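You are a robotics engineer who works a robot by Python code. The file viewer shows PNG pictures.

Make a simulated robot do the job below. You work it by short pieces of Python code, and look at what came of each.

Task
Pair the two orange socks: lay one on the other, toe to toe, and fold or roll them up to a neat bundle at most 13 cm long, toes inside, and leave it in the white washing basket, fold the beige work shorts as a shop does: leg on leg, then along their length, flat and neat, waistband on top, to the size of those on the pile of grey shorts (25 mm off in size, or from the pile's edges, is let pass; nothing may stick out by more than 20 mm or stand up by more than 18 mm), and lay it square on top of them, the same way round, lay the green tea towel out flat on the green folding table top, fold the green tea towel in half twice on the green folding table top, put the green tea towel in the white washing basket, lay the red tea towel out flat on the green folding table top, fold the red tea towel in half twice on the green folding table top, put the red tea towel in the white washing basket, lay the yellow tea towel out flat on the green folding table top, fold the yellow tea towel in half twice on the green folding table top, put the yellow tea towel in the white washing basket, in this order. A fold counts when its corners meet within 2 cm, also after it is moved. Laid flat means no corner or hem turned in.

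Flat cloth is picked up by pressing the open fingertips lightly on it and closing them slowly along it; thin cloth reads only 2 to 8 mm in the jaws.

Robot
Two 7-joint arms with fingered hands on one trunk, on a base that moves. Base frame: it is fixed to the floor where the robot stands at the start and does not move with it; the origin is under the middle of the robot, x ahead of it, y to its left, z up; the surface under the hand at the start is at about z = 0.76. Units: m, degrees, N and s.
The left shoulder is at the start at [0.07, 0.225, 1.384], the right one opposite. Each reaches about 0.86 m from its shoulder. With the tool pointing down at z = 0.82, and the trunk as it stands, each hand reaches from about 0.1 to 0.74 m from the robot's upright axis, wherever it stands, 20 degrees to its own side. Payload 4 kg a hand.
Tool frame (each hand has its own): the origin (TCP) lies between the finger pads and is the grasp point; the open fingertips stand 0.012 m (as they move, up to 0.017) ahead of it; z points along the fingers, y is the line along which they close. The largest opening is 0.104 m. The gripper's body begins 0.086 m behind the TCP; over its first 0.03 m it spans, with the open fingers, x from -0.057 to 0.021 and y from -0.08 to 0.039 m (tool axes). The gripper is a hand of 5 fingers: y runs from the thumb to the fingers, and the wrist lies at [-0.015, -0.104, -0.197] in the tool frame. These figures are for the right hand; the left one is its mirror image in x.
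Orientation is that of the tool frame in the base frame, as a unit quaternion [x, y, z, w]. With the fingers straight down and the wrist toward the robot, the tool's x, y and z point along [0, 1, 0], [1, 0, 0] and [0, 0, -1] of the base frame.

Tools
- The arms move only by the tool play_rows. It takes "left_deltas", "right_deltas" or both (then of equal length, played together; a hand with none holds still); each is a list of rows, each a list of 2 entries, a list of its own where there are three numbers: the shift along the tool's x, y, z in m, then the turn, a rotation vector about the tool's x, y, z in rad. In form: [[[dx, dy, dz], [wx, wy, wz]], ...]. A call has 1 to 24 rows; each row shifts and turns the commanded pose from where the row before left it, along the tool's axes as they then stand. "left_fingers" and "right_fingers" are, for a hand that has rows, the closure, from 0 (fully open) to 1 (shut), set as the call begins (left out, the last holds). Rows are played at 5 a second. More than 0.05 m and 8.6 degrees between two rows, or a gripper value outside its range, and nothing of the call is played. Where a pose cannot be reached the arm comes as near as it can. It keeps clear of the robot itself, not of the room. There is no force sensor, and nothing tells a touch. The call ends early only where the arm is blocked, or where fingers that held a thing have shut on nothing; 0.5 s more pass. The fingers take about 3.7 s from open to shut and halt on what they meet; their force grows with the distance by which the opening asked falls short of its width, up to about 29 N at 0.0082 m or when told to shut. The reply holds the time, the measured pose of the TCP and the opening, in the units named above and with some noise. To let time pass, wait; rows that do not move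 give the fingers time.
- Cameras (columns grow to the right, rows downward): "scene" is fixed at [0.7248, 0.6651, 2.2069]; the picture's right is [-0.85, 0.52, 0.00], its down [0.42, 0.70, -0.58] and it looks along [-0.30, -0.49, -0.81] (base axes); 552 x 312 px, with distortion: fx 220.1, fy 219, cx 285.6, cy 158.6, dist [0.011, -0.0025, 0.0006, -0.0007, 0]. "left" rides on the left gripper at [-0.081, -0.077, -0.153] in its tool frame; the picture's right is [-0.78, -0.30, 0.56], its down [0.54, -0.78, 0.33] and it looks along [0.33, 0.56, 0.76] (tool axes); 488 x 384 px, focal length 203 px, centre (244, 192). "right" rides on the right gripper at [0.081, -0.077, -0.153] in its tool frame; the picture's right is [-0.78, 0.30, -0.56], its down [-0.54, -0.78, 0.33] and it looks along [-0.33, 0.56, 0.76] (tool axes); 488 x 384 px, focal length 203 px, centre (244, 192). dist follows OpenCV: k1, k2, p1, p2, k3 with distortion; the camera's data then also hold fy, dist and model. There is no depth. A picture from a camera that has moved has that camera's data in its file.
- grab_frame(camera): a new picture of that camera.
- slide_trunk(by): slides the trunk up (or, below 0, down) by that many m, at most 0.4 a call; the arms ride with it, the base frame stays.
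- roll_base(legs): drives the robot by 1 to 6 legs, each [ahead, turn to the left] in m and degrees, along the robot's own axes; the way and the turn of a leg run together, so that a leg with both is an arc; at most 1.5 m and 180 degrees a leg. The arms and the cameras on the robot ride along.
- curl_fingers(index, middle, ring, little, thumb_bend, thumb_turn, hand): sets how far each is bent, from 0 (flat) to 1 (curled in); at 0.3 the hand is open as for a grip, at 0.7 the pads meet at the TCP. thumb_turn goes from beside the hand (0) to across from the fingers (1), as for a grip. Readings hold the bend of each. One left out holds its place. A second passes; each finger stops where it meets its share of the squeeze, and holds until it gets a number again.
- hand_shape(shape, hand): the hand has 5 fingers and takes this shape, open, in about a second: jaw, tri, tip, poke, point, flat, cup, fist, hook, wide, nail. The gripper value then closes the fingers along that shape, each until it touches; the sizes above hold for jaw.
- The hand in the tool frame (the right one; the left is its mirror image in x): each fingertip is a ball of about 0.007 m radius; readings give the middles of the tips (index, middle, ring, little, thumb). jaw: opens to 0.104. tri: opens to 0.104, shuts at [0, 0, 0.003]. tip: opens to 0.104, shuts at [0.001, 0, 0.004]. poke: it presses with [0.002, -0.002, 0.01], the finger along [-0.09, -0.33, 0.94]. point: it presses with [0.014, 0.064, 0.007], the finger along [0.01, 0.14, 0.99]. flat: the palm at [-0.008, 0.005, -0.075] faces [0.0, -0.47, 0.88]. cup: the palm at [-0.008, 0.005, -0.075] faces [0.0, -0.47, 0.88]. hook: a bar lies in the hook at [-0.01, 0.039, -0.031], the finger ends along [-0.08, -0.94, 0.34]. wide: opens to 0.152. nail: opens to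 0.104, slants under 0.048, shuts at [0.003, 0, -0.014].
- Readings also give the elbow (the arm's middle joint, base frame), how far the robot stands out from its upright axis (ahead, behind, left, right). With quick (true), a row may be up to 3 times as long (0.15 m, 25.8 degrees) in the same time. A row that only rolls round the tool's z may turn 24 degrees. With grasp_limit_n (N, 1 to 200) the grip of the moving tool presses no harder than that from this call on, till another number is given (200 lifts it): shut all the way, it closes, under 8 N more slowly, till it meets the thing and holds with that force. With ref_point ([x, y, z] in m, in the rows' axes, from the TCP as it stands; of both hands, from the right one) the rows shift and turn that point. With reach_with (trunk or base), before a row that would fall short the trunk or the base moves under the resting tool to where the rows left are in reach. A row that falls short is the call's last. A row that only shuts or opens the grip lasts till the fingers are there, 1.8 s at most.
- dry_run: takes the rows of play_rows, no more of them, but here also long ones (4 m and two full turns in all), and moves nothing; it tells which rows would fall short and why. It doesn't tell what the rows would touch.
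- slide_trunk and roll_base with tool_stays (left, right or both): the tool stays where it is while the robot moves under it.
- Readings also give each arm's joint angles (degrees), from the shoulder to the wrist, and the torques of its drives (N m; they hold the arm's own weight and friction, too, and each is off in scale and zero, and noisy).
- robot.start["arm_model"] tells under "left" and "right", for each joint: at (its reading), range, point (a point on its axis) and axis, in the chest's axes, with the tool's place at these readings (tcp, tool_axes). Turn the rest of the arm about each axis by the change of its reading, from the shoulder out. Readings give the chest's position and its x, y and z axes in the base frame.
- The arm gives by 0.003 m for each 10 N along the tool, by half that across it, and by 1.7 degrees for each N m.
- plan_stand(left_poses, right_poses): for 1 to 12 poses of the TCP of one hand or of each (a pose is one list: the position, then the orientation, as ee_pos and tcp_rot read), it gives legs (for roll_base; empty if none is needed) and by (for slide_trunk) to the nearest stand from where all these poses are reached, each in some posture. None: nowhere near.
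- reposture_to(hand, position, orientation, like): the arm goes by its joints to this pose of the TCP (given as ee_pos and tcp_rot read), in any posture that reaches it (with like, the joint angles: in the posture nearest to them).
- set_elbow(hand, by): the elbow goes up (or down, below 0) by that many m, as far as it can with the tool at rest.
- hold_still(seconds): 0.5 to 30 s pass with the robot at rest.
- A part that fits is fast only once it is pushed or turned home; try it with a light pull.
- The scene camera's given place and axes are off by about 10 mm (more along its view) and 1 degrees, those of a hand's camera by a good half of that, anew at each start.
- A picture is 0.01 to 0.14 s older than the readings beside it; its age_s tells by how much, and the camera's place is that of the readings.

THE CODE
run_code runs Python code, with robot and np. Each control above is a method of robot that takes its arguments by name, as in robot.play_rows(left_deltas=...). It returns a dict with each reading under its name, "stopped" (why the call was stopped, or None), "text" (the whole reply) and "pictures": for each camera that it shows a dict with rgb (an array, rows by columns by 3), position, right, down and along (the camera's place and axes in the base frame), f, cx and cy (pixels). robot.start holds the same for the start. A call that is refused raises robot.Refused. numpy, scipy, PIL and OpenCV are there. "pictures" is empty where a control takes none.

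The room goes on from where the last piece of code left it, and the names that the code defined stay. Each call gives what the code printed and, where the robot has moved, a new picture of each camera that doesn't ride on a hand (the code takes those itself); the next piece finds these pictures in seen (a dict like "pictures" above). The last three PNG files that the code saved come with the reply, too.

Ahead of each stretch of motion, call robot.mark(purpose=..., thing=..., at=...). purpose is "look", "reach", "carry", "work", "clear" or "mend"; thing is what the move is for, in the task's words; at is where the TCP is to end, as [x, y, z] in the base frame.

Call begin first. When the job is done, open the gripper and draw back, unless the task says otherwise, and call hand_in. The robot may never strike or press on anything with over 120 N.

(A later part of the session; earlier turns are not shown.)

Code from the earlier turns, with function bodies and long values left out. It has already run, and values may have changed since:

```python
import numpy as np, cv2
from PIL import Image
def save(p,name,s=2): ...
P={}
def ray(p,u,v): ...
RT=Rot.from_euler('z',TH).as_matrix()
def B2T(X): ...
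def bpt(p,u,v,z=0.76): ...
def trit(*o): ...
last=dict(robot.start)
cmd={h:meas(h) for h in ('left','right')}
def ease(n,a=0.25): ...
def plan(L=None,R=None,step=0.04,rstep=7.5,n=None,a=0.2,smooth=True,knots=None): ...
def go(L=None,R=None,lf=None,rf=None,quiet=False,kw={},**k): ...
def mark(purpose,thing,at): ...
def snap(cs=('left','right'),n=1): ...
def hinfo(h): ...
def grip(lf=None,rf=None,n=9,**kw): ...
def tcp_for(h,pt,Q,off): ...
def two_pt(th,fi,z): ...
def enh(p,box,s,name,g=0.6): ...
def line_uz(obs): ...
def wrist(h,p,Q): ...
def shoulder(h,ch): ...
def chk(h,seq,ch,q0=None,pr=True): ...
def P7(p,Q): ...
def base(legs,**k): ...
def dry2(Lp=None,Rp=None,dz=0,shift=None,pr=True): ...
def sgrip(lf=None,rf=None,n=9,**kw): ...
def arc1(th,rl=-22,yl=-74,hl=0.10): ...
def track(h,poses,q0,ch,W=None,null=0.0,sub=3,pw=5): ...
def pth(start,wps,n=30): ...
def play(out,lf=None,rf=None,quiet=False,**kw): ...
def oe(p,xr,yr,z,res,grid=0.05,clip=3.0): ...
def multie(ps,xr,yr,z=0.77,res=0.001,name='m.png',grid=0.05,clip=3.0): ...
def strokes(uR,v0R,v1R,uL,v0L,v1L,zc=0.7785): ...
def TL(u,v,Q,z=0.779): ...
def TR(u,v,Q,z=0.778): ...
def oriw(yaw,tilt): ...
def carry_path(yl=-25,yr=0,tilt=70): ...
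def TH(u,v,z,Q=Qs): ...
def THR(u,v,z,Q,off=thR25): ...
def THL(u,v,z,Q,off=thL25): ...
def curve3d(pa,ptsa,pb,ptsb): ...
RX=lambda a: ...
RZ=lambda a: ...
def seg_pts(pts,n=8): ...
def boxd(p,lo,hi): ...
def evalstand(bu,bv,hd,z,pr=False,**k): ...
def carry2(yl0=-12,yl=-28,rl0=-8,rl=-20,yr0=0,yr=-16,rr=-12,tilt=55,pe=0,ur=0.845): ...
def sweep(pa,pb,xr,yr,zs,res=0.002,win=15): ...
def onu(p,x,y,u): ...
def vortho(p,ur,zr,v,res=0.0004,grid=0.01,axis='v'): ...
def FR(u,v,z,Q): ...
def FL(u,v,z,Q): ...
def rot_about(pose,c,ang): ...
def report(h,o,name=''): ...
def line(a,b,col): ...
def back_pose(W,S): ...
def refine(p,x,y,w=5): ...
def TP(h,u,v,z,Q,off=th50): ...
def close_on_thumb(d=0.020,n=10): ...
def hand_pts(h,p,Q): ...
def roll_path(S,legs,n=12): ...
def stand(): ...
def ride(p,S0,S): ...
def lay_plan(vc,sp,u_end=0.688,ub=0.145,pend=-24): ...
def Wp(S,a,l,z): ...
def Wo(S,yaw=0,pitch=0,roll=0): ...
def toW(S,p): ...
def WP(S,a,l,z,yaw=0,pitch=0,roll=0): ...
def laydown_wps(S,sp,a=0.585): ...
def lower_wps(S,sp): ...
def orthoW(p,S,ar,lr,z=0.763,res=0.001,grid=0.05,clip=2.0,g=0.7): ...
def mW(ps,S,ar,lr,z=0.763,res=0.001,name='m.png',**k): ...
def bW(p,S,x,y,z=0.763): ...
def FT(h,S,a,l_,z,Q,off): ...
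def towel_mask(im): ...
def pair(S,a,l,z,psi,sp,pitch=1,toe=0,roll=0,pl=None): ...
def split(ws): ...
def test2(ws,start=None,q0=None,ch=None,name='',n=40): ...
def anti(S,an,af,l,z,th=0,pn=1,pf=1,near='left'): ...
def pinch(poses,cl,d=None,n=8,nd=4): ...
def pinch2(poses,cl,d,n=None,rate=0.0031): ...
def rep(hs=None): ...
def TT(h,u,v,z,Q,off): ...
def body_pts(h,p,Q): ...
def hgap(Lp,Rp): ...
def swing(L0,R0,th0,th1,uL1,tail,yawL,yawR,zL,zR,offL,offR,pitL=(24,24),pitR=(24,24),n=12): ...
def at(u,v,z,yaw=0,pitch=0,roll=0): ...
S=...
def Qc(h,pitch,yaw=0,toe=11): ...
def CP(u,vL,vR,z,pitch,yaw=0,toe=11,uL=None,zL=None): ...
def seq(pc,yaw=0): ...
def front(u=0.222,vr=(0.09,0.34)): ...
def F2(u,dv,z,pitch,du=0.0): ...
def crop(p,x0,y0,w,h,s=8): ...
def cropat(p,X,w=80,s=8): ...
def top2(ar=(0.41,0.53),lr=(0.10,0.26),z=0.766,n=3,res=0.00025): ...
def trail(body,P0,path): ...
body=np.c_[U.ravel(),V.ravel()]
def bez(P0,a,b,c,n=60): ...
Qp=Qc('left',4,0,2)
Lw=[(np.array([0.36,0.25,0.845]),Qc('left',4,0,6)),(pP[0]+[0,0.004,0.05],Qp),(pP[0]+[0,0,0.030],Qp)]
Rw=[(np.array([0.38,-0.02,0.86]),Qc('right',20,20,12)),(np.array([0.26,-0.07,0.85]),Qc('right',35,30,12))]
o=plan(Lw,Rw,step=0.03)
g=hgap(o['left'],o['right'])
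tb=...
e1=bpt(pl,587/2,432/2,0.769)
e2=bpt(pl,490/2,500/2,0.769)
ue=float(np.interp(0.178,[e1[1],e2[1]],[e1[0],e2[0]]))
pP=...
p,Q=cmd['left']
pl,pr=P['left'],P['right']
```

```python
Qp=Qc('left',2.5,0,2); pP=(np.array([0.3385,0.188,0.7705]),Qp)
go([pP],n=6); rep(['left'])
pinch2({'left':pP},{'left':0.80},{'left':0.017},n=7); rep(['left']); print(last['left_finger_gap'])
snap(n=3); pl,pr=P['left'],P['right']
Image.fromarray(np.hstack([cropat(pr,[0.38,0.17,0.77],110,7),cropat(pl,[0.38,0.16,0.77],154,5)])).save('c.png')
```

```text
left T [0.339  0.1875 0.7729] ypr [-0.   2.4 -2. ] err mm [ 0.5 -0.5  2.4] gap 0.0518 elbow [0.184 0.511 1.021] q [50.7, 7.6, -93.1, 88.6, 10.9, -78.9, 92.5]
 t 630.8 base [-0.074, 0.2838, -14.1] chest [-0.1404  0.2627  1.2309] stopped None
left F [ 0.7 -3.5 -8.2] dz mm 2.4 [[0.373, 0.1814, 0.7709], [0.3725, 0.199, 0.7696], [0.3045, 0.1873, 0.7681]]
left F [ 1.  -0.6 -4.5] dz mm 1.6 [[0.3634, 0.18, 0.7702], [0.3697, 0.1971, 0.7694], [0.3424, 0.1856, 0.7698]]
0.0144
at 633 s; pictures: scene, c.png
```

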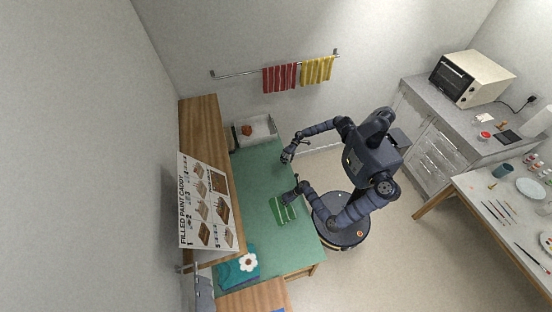

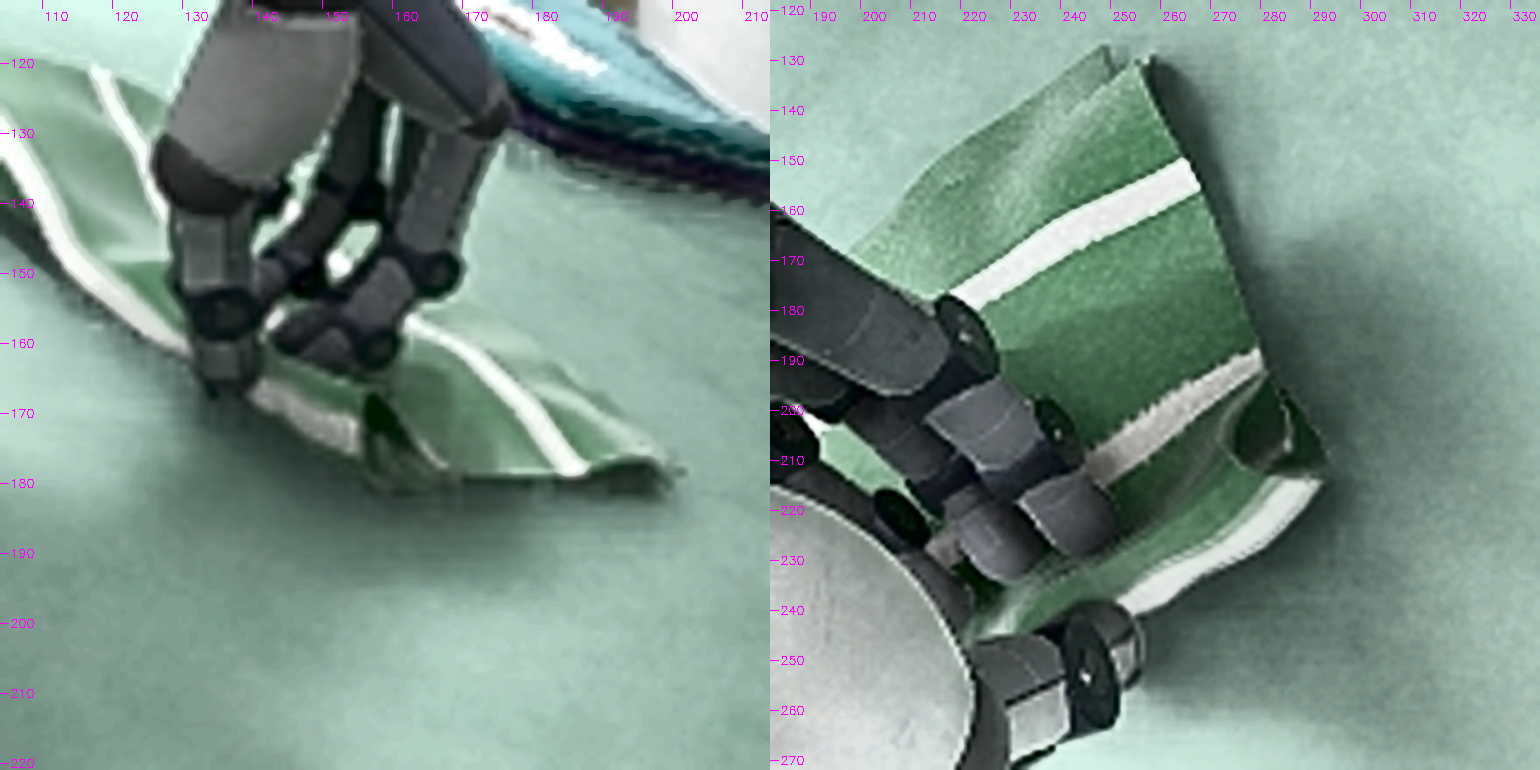

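```python
pinch2({'left':cmd['left']},{'left':1.0},{'left':0.005},n=5); rep(['left']); print(last['left_finger_gap'])
p,Q=cmd['left']; go([(p+[-0.003,0,0.008],Q)],n=3); rep(['left']); print(last['left_finger_gap'])
snap(n=3); pl,pr=P['left'],P['right']
Image.fromarray(np.hstack([cropat(pr,[0.38,0.17,0.77],110,7),cropat(pl,[0.38,0.16,0.77],154,5)])).save('c.png')
```

```text
left F [ 2.4 -0.9 -7. ] dz mm 2.2 [[0.3675, 0.1827, 0.7701], [0.3677, 0.1965, 0.7711], [0.3527, 0.1846, 0.7718]]
0.0024
left T [0.3576 0.1877 0.7789] ypr [-0.1  2.4 -1.9] err mm [ 0.1 -0.3 -0.6] gap 0.0 elbow [0.189 0.51  1.026] q [51.7, 7.3, -91.5, 86.4, 12.4, -77.4, 90.2]
 t 635.4 base [-0.0739, 0.2837, -14.1] chest [-0.1396  0.2623  1.2308] stopped None
left F [-0.5 -0.4  0.1] dz mm -0.6 [[0.3656, 0.18, 0.7739], [0.3637, 0.1982, 0.7752], [0.3507, 0.1852, 0.7766]]
0.0
at 635 s; pictures: scene, c.png
```

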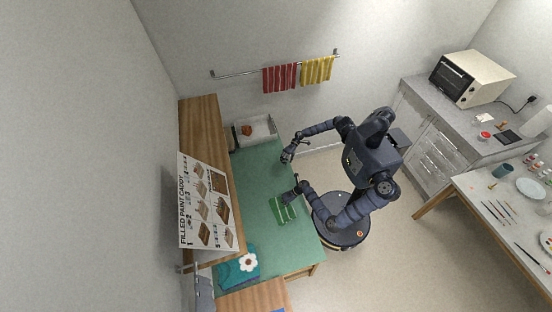

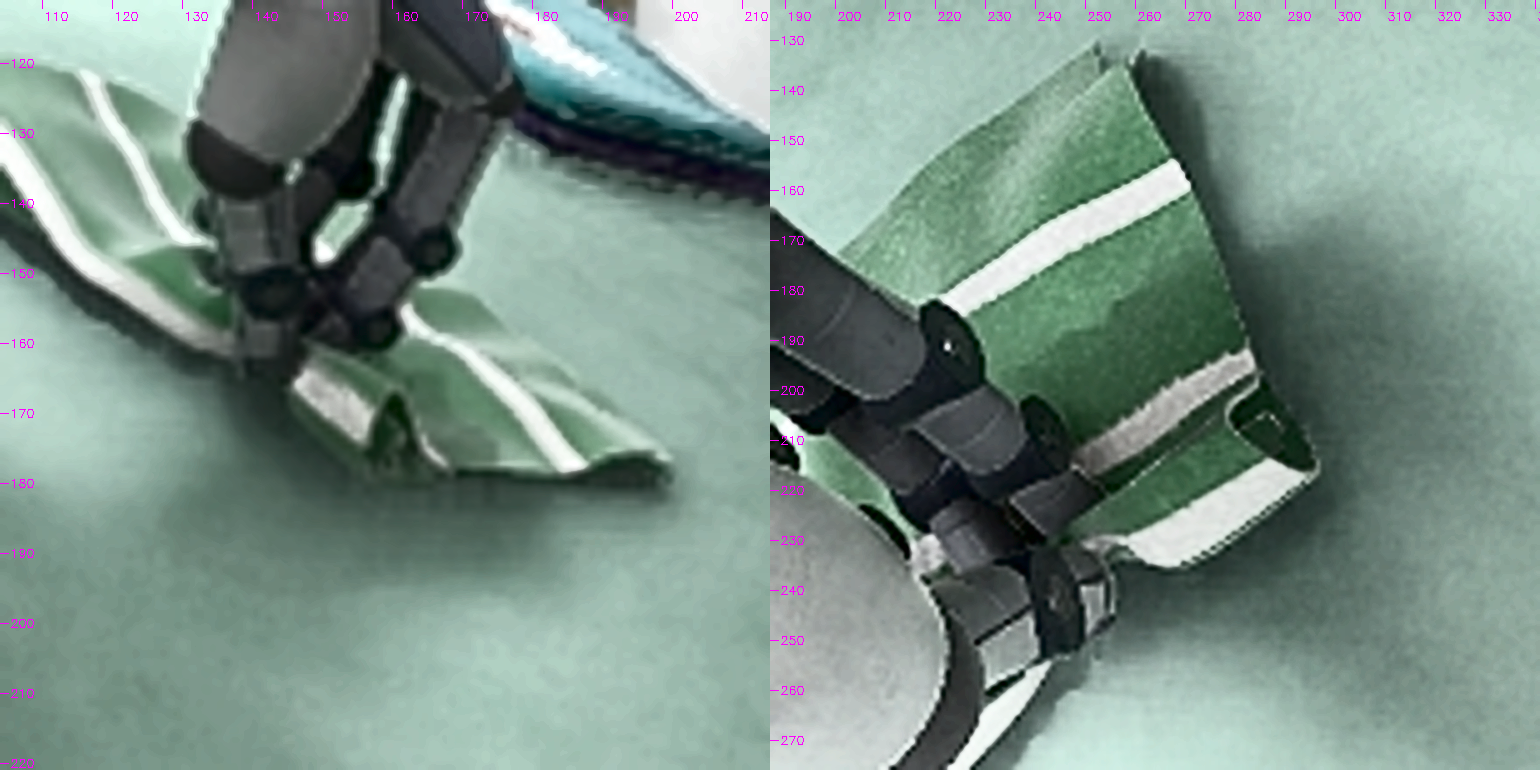

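```python
p0,Q0=cmd['left']; P0=p0[:2].copy()
path=bez(P0,(0.285,0.21),(0.243,0.29),(0.258,0.392),n=60); th=trail(body,P0,path); print(th[5::6].round(0))
mark('carry','green tea towel',[0.258,0.39,0.779])
k=48
idx=(ease(14,0.2)*k).round().astype(int).clip(1,k)-1
Lp=[(np.r_[path[i],p0[2]],RZ(th[i])@Q0) for i in idx]
Rp=plan(R=[(np.array([0.19,0.02,0.83]),Qc('right',45,15,10))],n=14)['right']
g=hgap(Lp,Rp); print(g,th[k-1])
if g>0.03 and dry2(Lp,Rp):
    play({'left':Lp,'right':Rp})
    snap(n=3); pl,pr=P['left'],P['right']; mW([pl,pr],S,(0.17,0.52),(0.14,0.46),z=0.768,res=0.0006); save(pr,'r.png',2)
```

```text
[ -9. -17. -26. -35. -44. -54. -64. -74. -85. -96.]
0.14180813403244852 -74.2111837033981
   every row is in reach
left T [0.2557 0.3331 0.78  ] ypr [-74.3   2.7  -1.9] err mm [ 0.  -0.7  0.5] gap 0.0 elbow [0.202 0.67  1.185] q [83.1, 36.0, -133.1, 107.5, 39.0, -9.6, 34.0]
right T [0.1911 0.0194 0.8306] ypr [15.  44.9 10.1] err mm [ 1.1 -0.6  0.6] gap 0.0624 elbow [-0.288 -0.032  0.993] q [-45.9, 11.2, 15.7, 117.5, 119.9, -32.0, -99.5]
 t 638.7 base [-0.074, 0.2837, -14.1] chest [-0.1398  0.2626  1.2313] stopped None
at 639 s; pictures: scene, m.png, r.png
```

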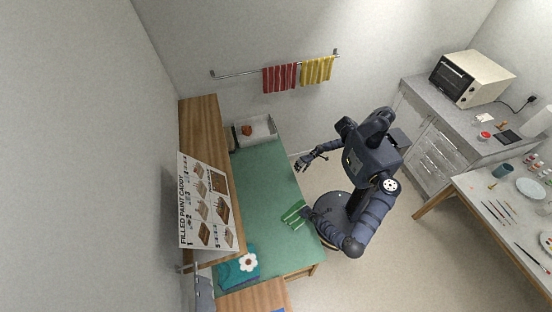

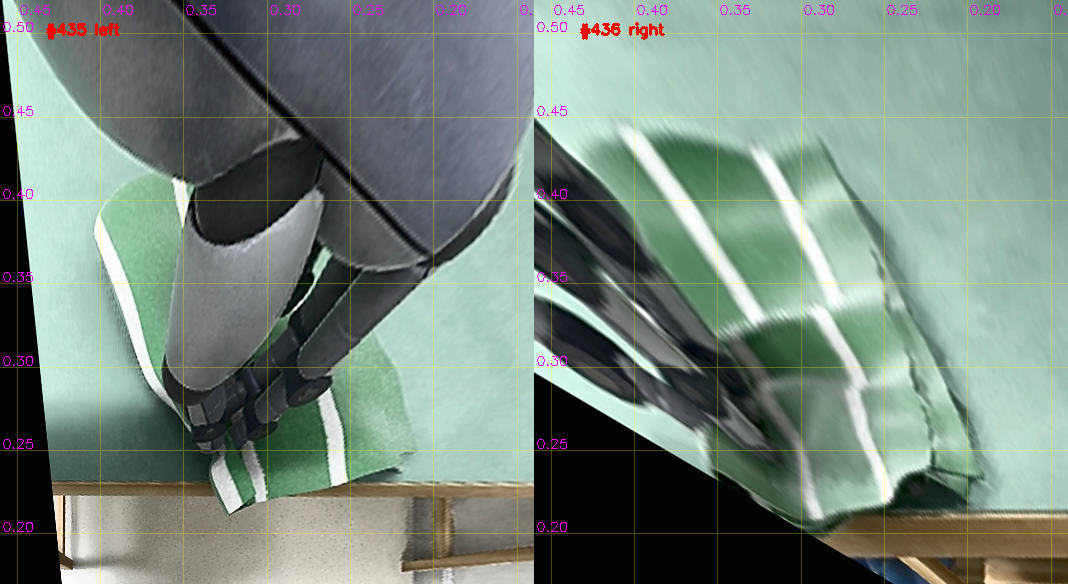

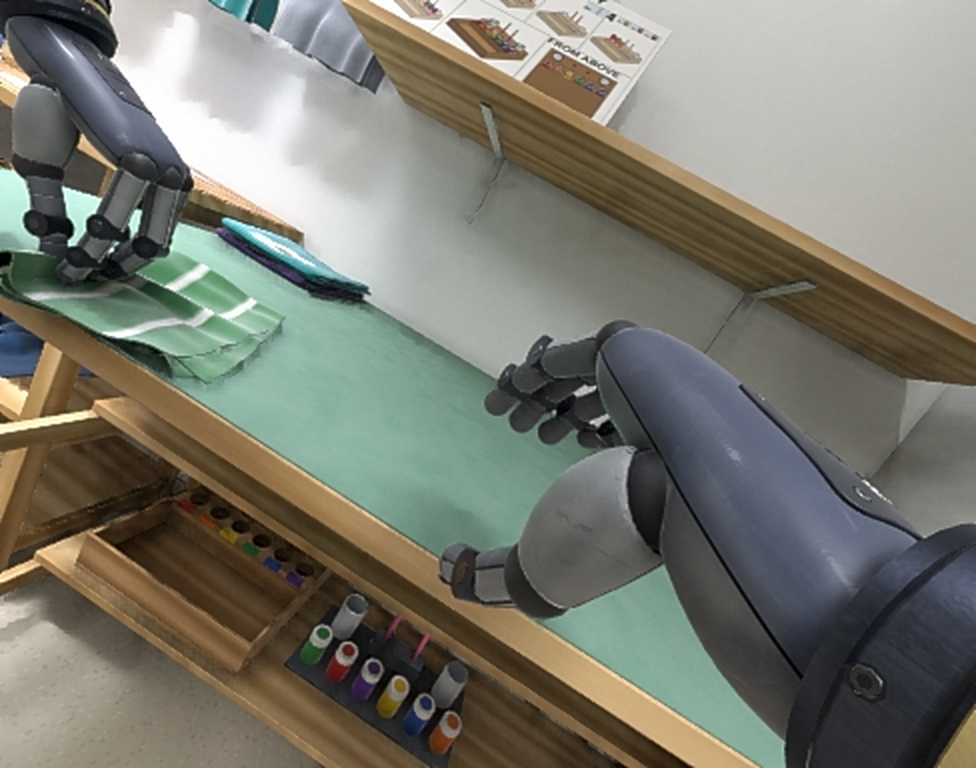

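```python
idx=(48+ease(8,0.25)*12).round().astype(int).clip(49,60)-1
Lp=[(np.r_[path[i],p0[2]],RZ(th[i])@Q0) for i in idx]; Lp=Lp+[Lp[-1]]*3
Rp=plan(R=[(np.array([0.165,0.14,0.80]),Qc('right',52,10,8)),(np.array([0.165,0.255,0.785]),Qc('right',56,5,5))],n=11)['right']
g=hgap(Lp,Rp); print(g)
if g>0.03 and dry2(Lp,Rp):
    play({'left':Lp,'right':Rp})
    snap(n=4); pl,pr=P['left'],P['right']; mW([pl,pr],S,(0.17,0.36),(0.22,0.44),z=0.766,res=0.00035,grid=0.02); save(pr,'r.png',2); save(pl,'l.png',2)
```

```text
0.08414159445806844
   right hand would fall short: row 9, 10, 11 (row 9: the arm would meet the robot's body; short by 0.026 m and 2.0 degrees; another posture of the arm reaches the last pose; with reach_with the robot looks for a place from which the rows are in reach)
at 639 s; pictures: scene
```

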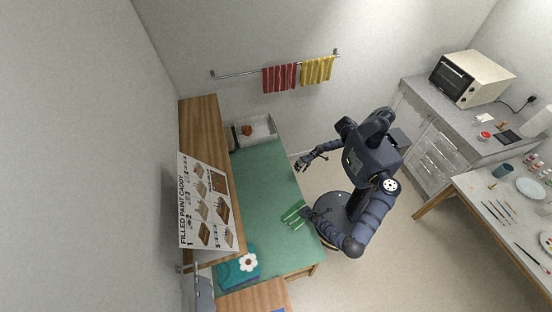

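```python
Rp=plan(R=[(np.array([0.185,0.12,0.815]),Qc('right',48,22,8)),(np.array([0.19,0.215,0.80]),Qc('right',50,32,5))],n=11)['right']
g=hgap(Lp,Rp); print(g)
if g>0.03 and dry2(Lp,Rp):
    play({'left':Lp,'right':Rp})
    snap(n=4); pl,pr=P['left'],P['right']; mW([pl,pr],S,(0.17,0.36),(0.22,0.44),z=0.766,res=0.00035,grid=0.02); save(pr,'r.png',2); save(pl,'l.png',2)
```

```text
0.10344135487506584
   every row is in reach
left T [0.2577 0.3915 0.7795] ypr [-96.4   2.4  -1.9] err mm [-0.3 -0.5  0. ] gap 0.0 elbow [0.212 0.66  1.227] q [93.0, 33.3, -146.8, 99.7, -8.2, 17.9, 68.6]
right T [0.1909 0.2145 0.8002] ypr [32.  50.1  4.9] err mm [ 0.9 -0.5  0.2] gap 0.0624 elbow [-0.258  0.009  0.958] q [-38.4, 5.6, -10.5, 111.0, 117.9, -27.5, -121.3]
 t 641.3 base [-0.074, 0.2837, -14.1] chest [-0.1397  0.2625  1.2283] stopped None
at 641 s; pictures: scene, m.png, r.png, l.png
```

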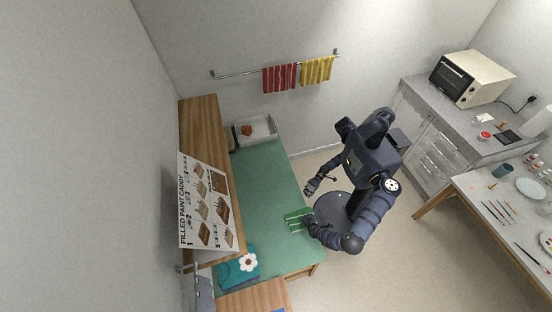

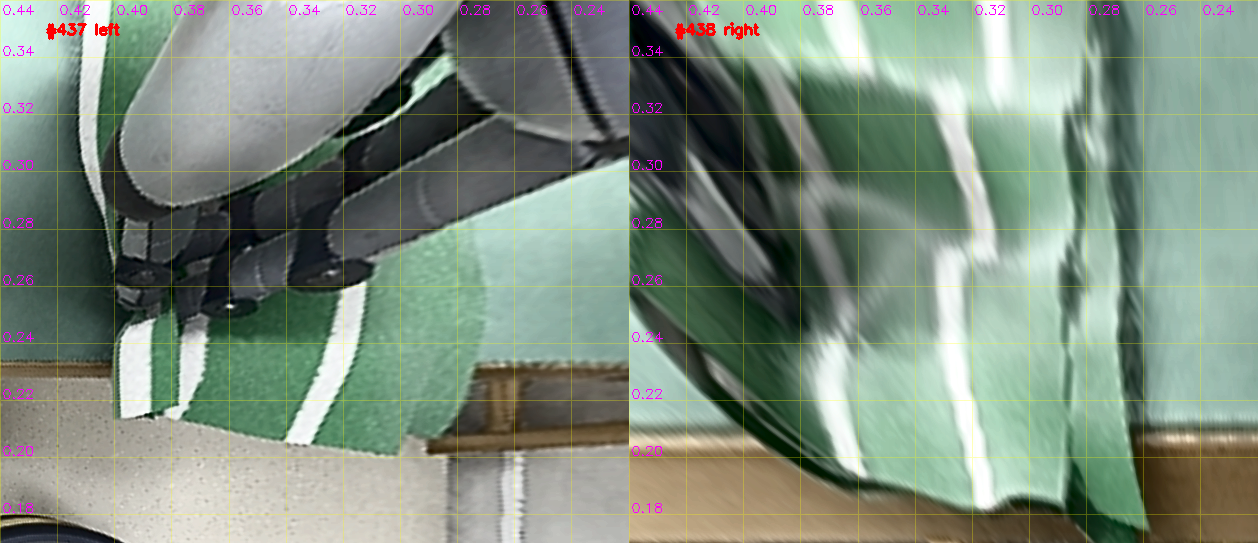

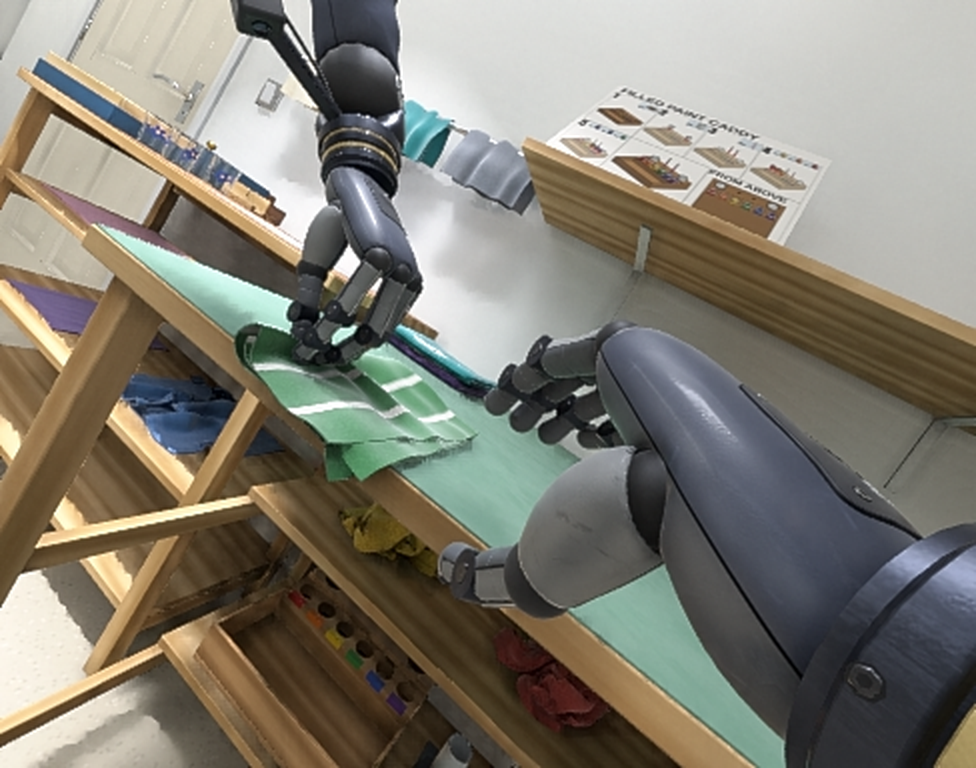

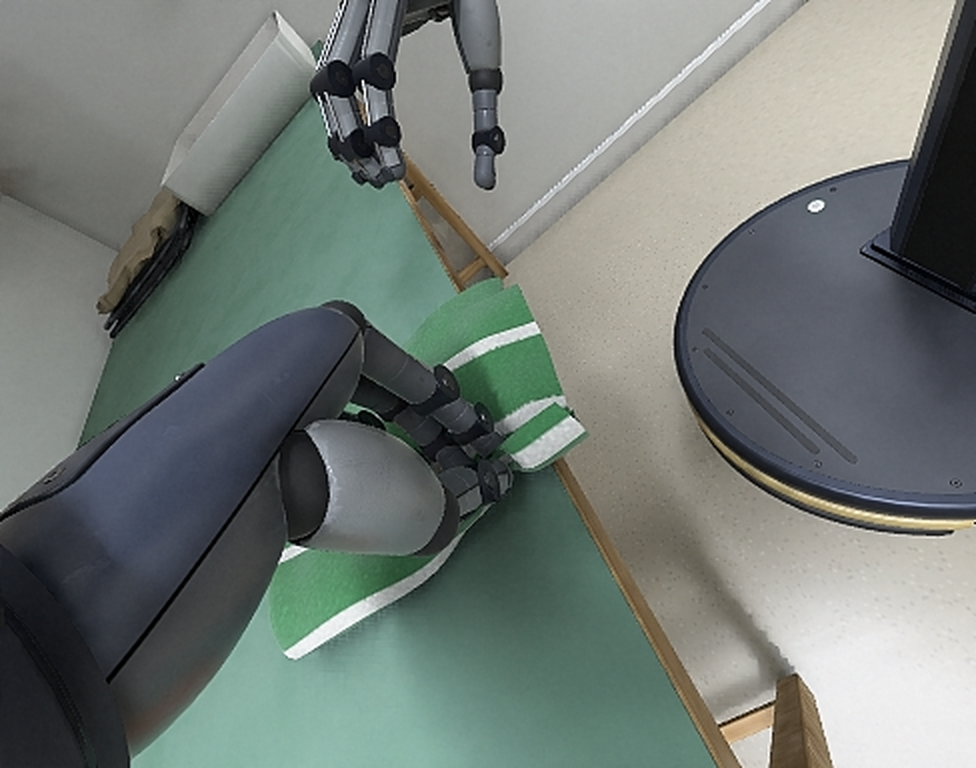

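```python
snap(n=8); pl,pr=P['left'],P['right']
Image.fromarray(np.hstack([crop(pl,220,120,70,70,11),crop(pr,140,190,70,70,11)])).save('c.png')
print(B2T(pl['position']),B2T(pr['position']))
```

```text
[0.1912 0.4748 0.9215] [0.0104 0.1842 0.8473]
at 641 s; pictures: c.png
```

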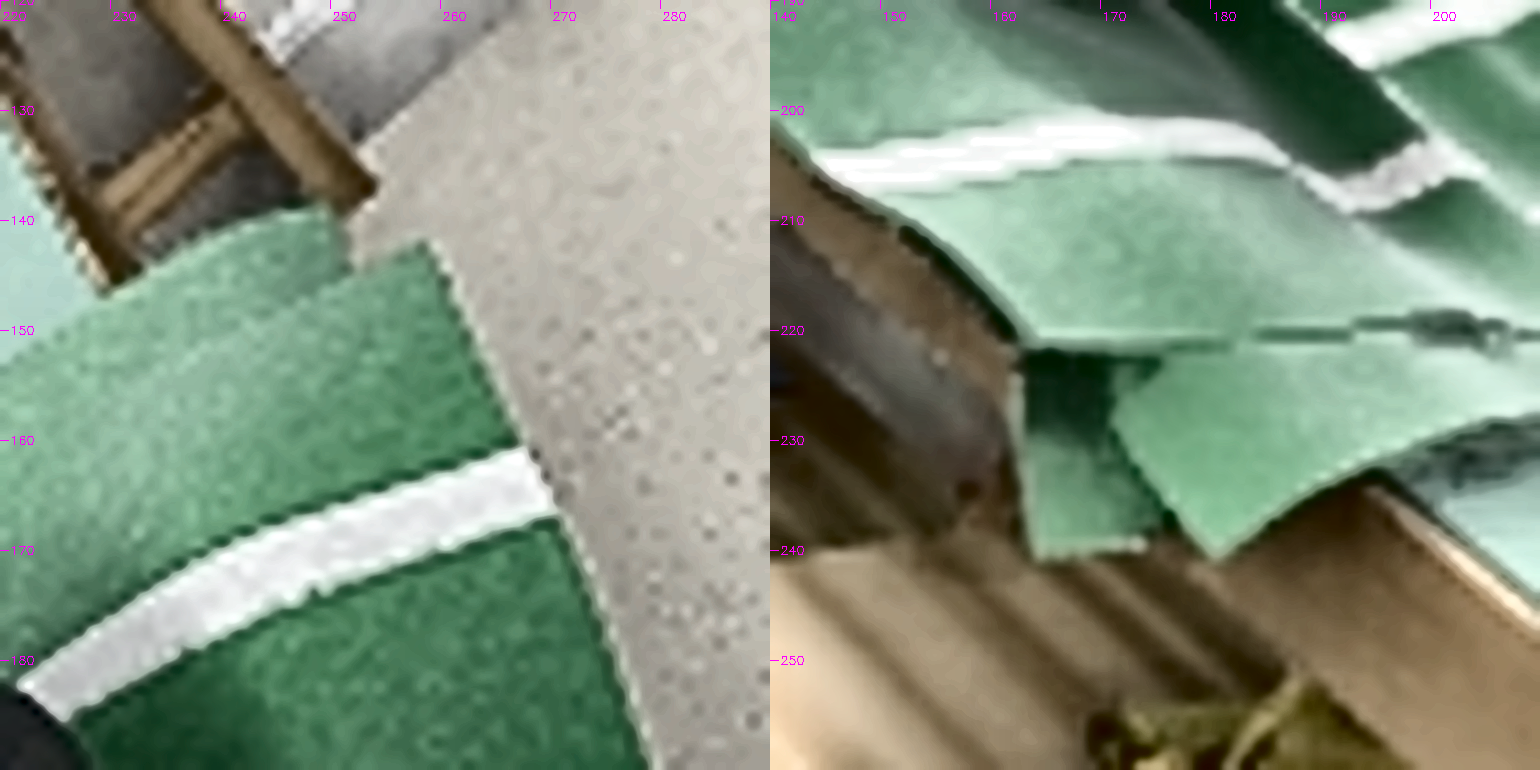

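```python
a=trit((pl,258.5,142),(pr,163.5,222)); b=trit((pl,249.5,139),(pr,180.5,241)); print('L4',a,'L3',b)
def onplane(p,x,y,axis,val):
    o=B2T(p['position']); d=RT.T@ray(p,x,y); return o+d*(val-o[axis])/d[axis]
for u in (0.2,0.205,0.21,0.215): print(u,onplane(pr,164,241,0,u).round(4))
print('edge',onplane(pr,205,240,0,0.231),onplane(pr,194,234,0,0.231))
Image.fromarray(vortho(pr,(0.25,0.42),(0.72,0.80),0.21,res=0.00015,axis='u')).save('m.png')
```

```text
L4 (array([0.1999, 0.2963, 0.759 ]), [0.0022, 0.0022]) L3 (array([0.2076, 0.2715, 0.7511]), [0.0016, 0.0016])
0.2 [0.2    0.2855 0.7413]
0.205 [0.205  0.2882 0.7385]
0.21 [0.21   0.2909 0.7357]
0.215 [0.215  0.2936 0.7329]
edge [0.231  0.2576 0.7584] [0.231  0.2733 0.7555]
at 641 s; pictures: m.png
```

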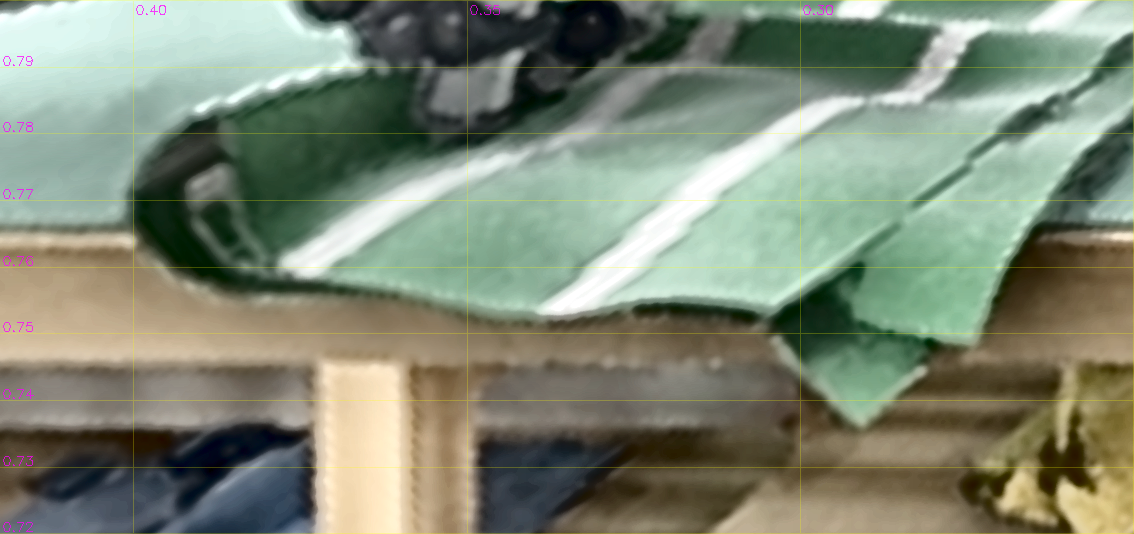

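```python
p,Q=cmd['left']
pd=np.array([0.250,0.393,0.7765])
go([(pd,Q)],n=3)
mark('clear','green tea towel',[0.255,0.385,0.815])
pinch2({'left':(pd,Q)},{'left':0.62},{'left':-0.018},n=8)
p,Q=cmd['left']
Qd=Qc('left',-14,-92,0)
go([(p+[0,0,0.03],Q),(np.array([0.252,0.345,0.815]),Qd)],n=7)
tb['left']=np.array(last['left_joint torques']); rep(['left'])
snap(n=4); pl,pr=P['left'],P['right']
mW([pl],S,(0.17,0.42),(0.24,0.44),z=0.766,res=0.0003,grid=0.02); save(pr,'r.png',2)
Image.fromarray(vortho(pr,(0.24,0.43),(0.72,0.80),0.203,res=0.00015,axis='u')).save('c.png')
```

```text
left T [0.2498 0.3927 0.7765] ypr [-96.4   2.4  -1.9] err mm [-0.2 -0.3  0. ] gap 0.0 elbow [0.21  0.662 1.224] q [92.6, 33.9, -147.0, 100.8, -8.5, 16.7, 68.1]
 t 642.3 base [-0.0739, 0.2837, -14.1] chest [-0.1397  0.2625  1.2283] stopped None
left T [0.2515 0.3444 0.8145] ypr [-91.9 -13.8   0. ] err mm [-0.5 -0.6 -0.5] gap 0.0402 elbow [0.242 0.585 1.277] q [101.4, 19.1, -145.5, 109.3, -91.4, 14.7, 170.7]
 t 645.8 base [-0.074, 0.2838, -14.1] chest [-0.1399  0.2631  1.2309] stopped None
left F [0. 0. 0.] dz mm -0.5 [[0.2448, 0.3192, 0.8043], [0.2618, 0.3194, 0.8049], [0.2524, 0.3726, 0.8181]]
at 646 s; pictures: scene, m.png, r.png, c.png
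```

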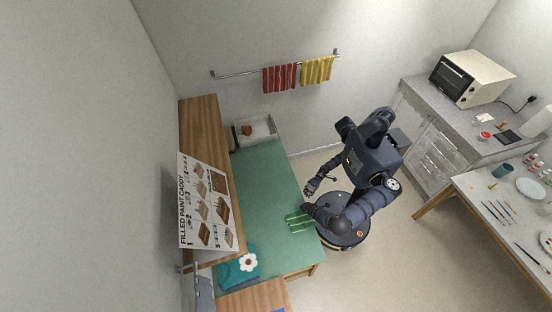

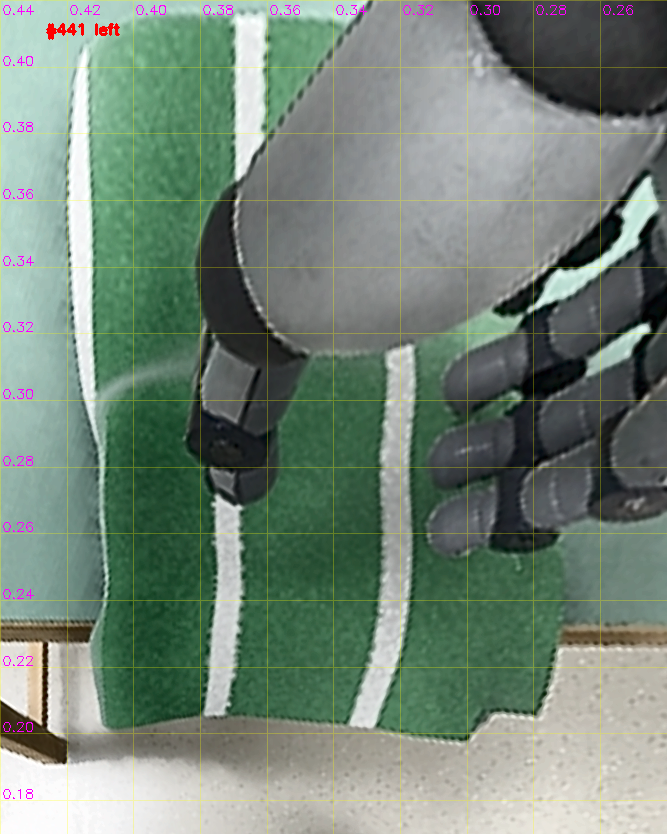

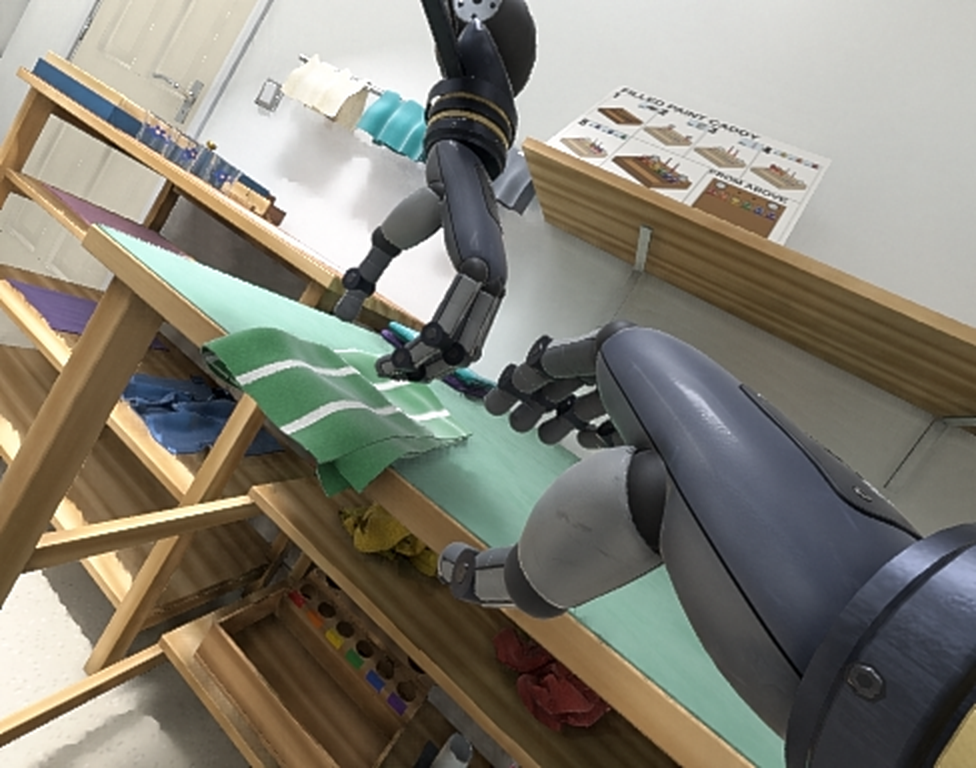

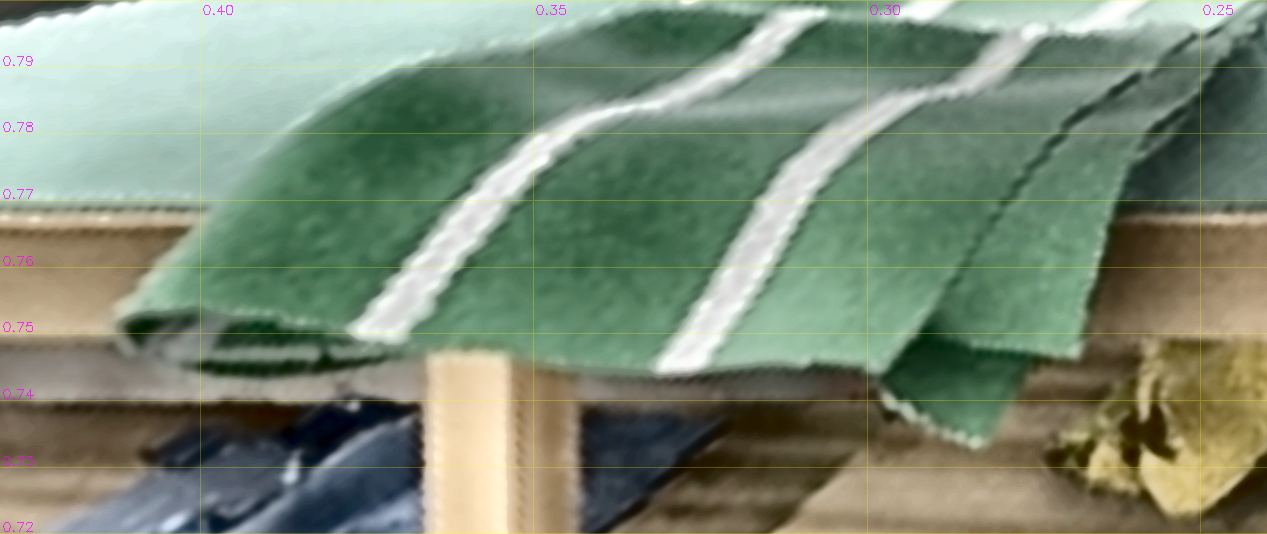

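```python
mark('mend','green tea towel',[0.27,0.29,0.78])
Qt=Qc('left',26,-25,5); tho=np.array([0,-0.0275,0.003])
pa=TT('left',0.244,0.318,0.7620,Qt,tho); pb=TT('left',0.244,0.297,0.7620,Qt,tho)
o=plan([(np.array([0.265,0.335,0.835]),Qc('left',8,-58,3)),(pa[0]+[0,0,0.035],Qt),(pa[0]+[0,0,0.018],Qt)],step=0.03)
g=min(hgap(o['left'],[cmd['right']]*len(o['left'])),hgap([pb],[cmd['right']])); print(g,len(o['left']))
if g>0.02 and dry2(o['left']+[pa,pb]):
    play(o); tb['left']=np.array(last['left_joint torques'])
    go([pa],n=4); rep(['left'])
```

```text
0.04820514304644493 14
   every row is in reach
left T [0.2643 0.3082 0.8008] ypr [-25.   25.8  -4.9] err mm [-1.1 -0.1 -0.9] gap 0.0402 elbow [-0.183  0.496  0.921] q [-23.4, 2.5, -16.2, 118.8, -162.2, 35.4, 160.2]
 t 649.0 base [-0.074, 0.2837, -14.1] chest [-0.1398  0.2624  1.2314] stopped None
left T [0.2645 0.3082 0.7851] ypr [-25.   25.9  -4.8] err mm [-0.8 -0.2  1.4] gap 0.0402 elbow [-0.188  0.474  0.923] q [-24.4, -1.5, -13.1, 115.8, -156.7, 34.2, 150.8]
 t 650.3 base [-0.074, 0.2838, -14.1] chest [-0.1404  0.2625  1.231 ] stopped None
left F [ 1.  -1.6 -4.3] dz mm 1.4 [[0.2852, 0.2916, 0.794], [0.2921, 0.3071, 0.7926], [0.2434, 0.3183, 0.7714]]
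at 650 s; pictures: scene
```

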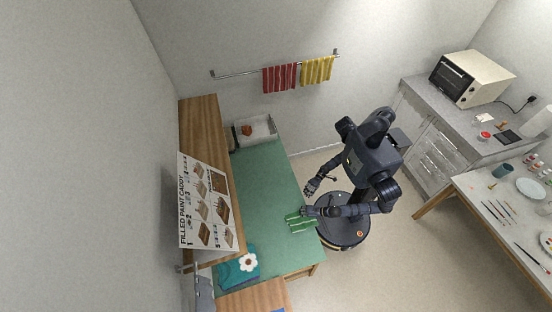

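```python
snap(n=3); A0=[P['left'],P['right']]
pb=TT('left',0.244,0.302,0.7620,Qt,tho)
go([pb],n=5); rep(['left'])
snap(n=3); A1=[P['left'],P['right']]
def cmp2(A0,A1,u=0.205,vr=(0.24,0.43),res=0.0003):
    Image.fromarray(np.vstack([np.hstack([vortho(p,vr,(0.72,0.80),u,res=res,axis='u') for p in A]) for A in (A0,A1)])).save('c.png')
cmp2(A0,A1)
Image.fromarray(np.hstack([orthoW(A[0],S,(0.18,0.32),(0.24,0.43),0.764,0.0003,grid=0.02) for A in (A0,A1)])).save('m.png')
```

```text
left T [0.265  0.294  0.7857] ypr [-25.2  25.8  -4.7] err mm [-0.3  1.6  2. ] gap 0.039 elbow [-0.185  0.471  0.922] q [-23.8, -1.9, -15.6, 115.2, -161.1, 33.5, 154.3]
 t 651.6 base [-0.0739, 0.2837, -14.1] chest [-0.1402  0.2632  1.2313] stopped None
left F [ 3.4 -5.8 -7.5] dz mm 2.0 [[0.2857, 0.2774, 0.7945], [0.2927, 0.2928, 0.7932], [0.2438, 0.3045, 0.7712]]
at 652 s; pictures: scene, c.png, m.png
```

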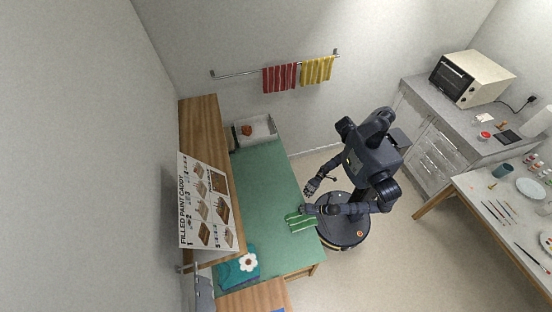

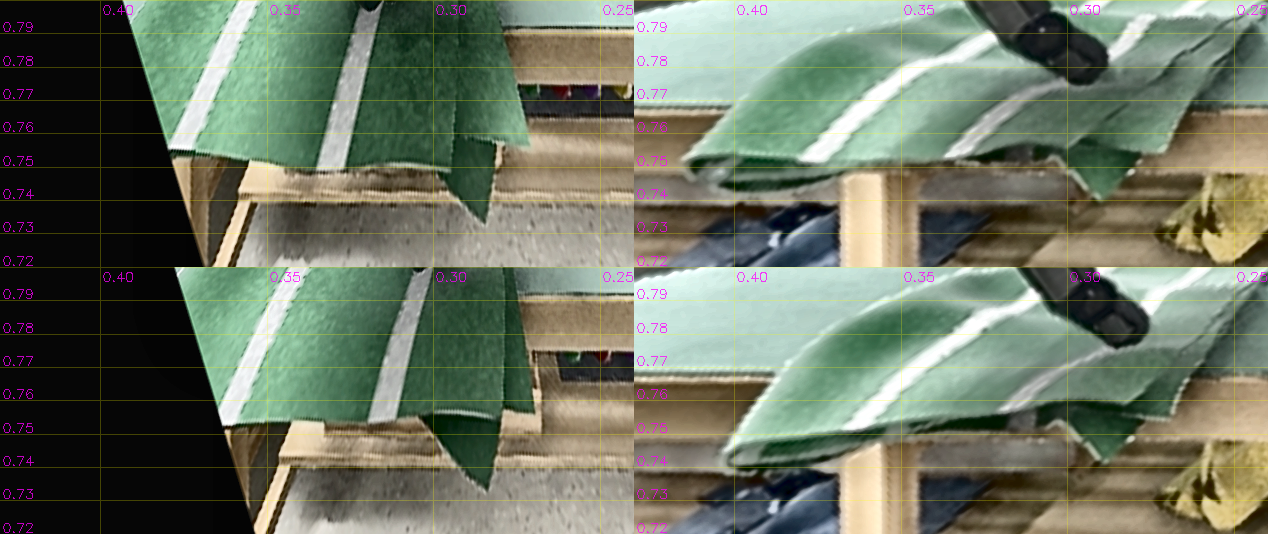

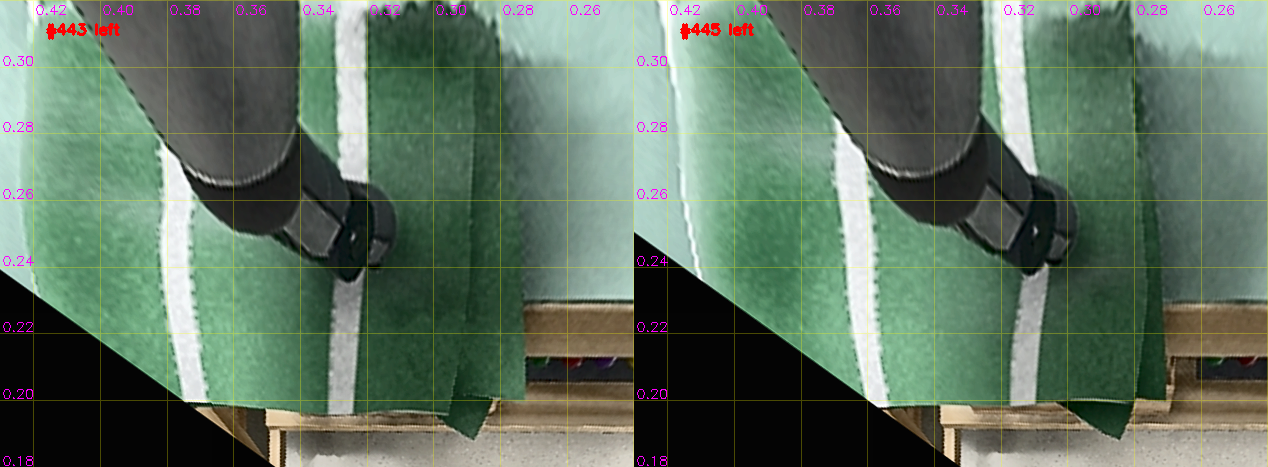

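```python
mark('reach','green tea towel',[0.2225,0.308,0.764])
QL=Qc('left',58,-6,6)
Lw=[(pb[0]+[-0.003,0,0.022],Qt),(np.array([0.205,0.303,0.815]),Qc('left',42,-15,6)),(np.array([0.180,0.308,0.772]),Qc('left',56,-6,6)),(np.array([0.195,0.308,0.755]),QL),(np.array([0.2215,0.308,0.7625]),QL)]
Rw=[(np.array([0.185,0.09,0.82]),Qc('right',45,35,8))]
o=plan(Lw,Rw,step=0.025,rstep=6); g=hgap(o['left'],o['right']); print(g,len(o['left']))
if g>0.02 and dry2(o['left'],o['right']):
    o1={h:o[h][:3] for h in o}; o2={h:o[h][3:] for h in o}
    play(o1,quiet=True); play(o2,lf=0.25); tb['left']=np.array(last['left_joint torques']); rep(['left'])
    snap(n=4); pl,pr=P['left'],P['right']; save(pl,'l.png',2); save(pr,'r.png',2)
    Image.fromarray(vortho(pl,(0.24,0.40),(0.70,0.80),0.207,res=0.00015,axis='u')).save('c.png')
```

```text
0.05528404910902726 13
   every row is in reach
left T [0.2207 0.3077 0.7626] ypr [-5.9 58.  -6.2] err mm [-0.8 -0.3  0.1] gap 0.08 elbow [-0.194  0.549  0.93 ] q [-25.1, 13.0, -38.0, 91.5, -137.4, -43.5, 140.3]
right T [0.1862 0.0897 0.82  ] ypr [34.8 45.2  8.1] err mm [ 1.2 -0.3  0. ] gap 0.0624 elbow [-0.248 -0.114  0.997] q [-41.1, 27.2, 0.7, 114.7, 127.9, -31.4, -107.1]
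 t 655.3 base [-0.074, 0.2837, -14.1] chest [-0.1398  0.2625  1.2307] stopped None
left F [0. 0. 0.] dz mm 0.1 [[0.2469, 0.2987, 0.7998], [0.2509, 0.3148, 0.7988], [0.1983, 0.3112, 0.7215]]
at 655 s; pictures: scene, l.png, r.png, c.png
```

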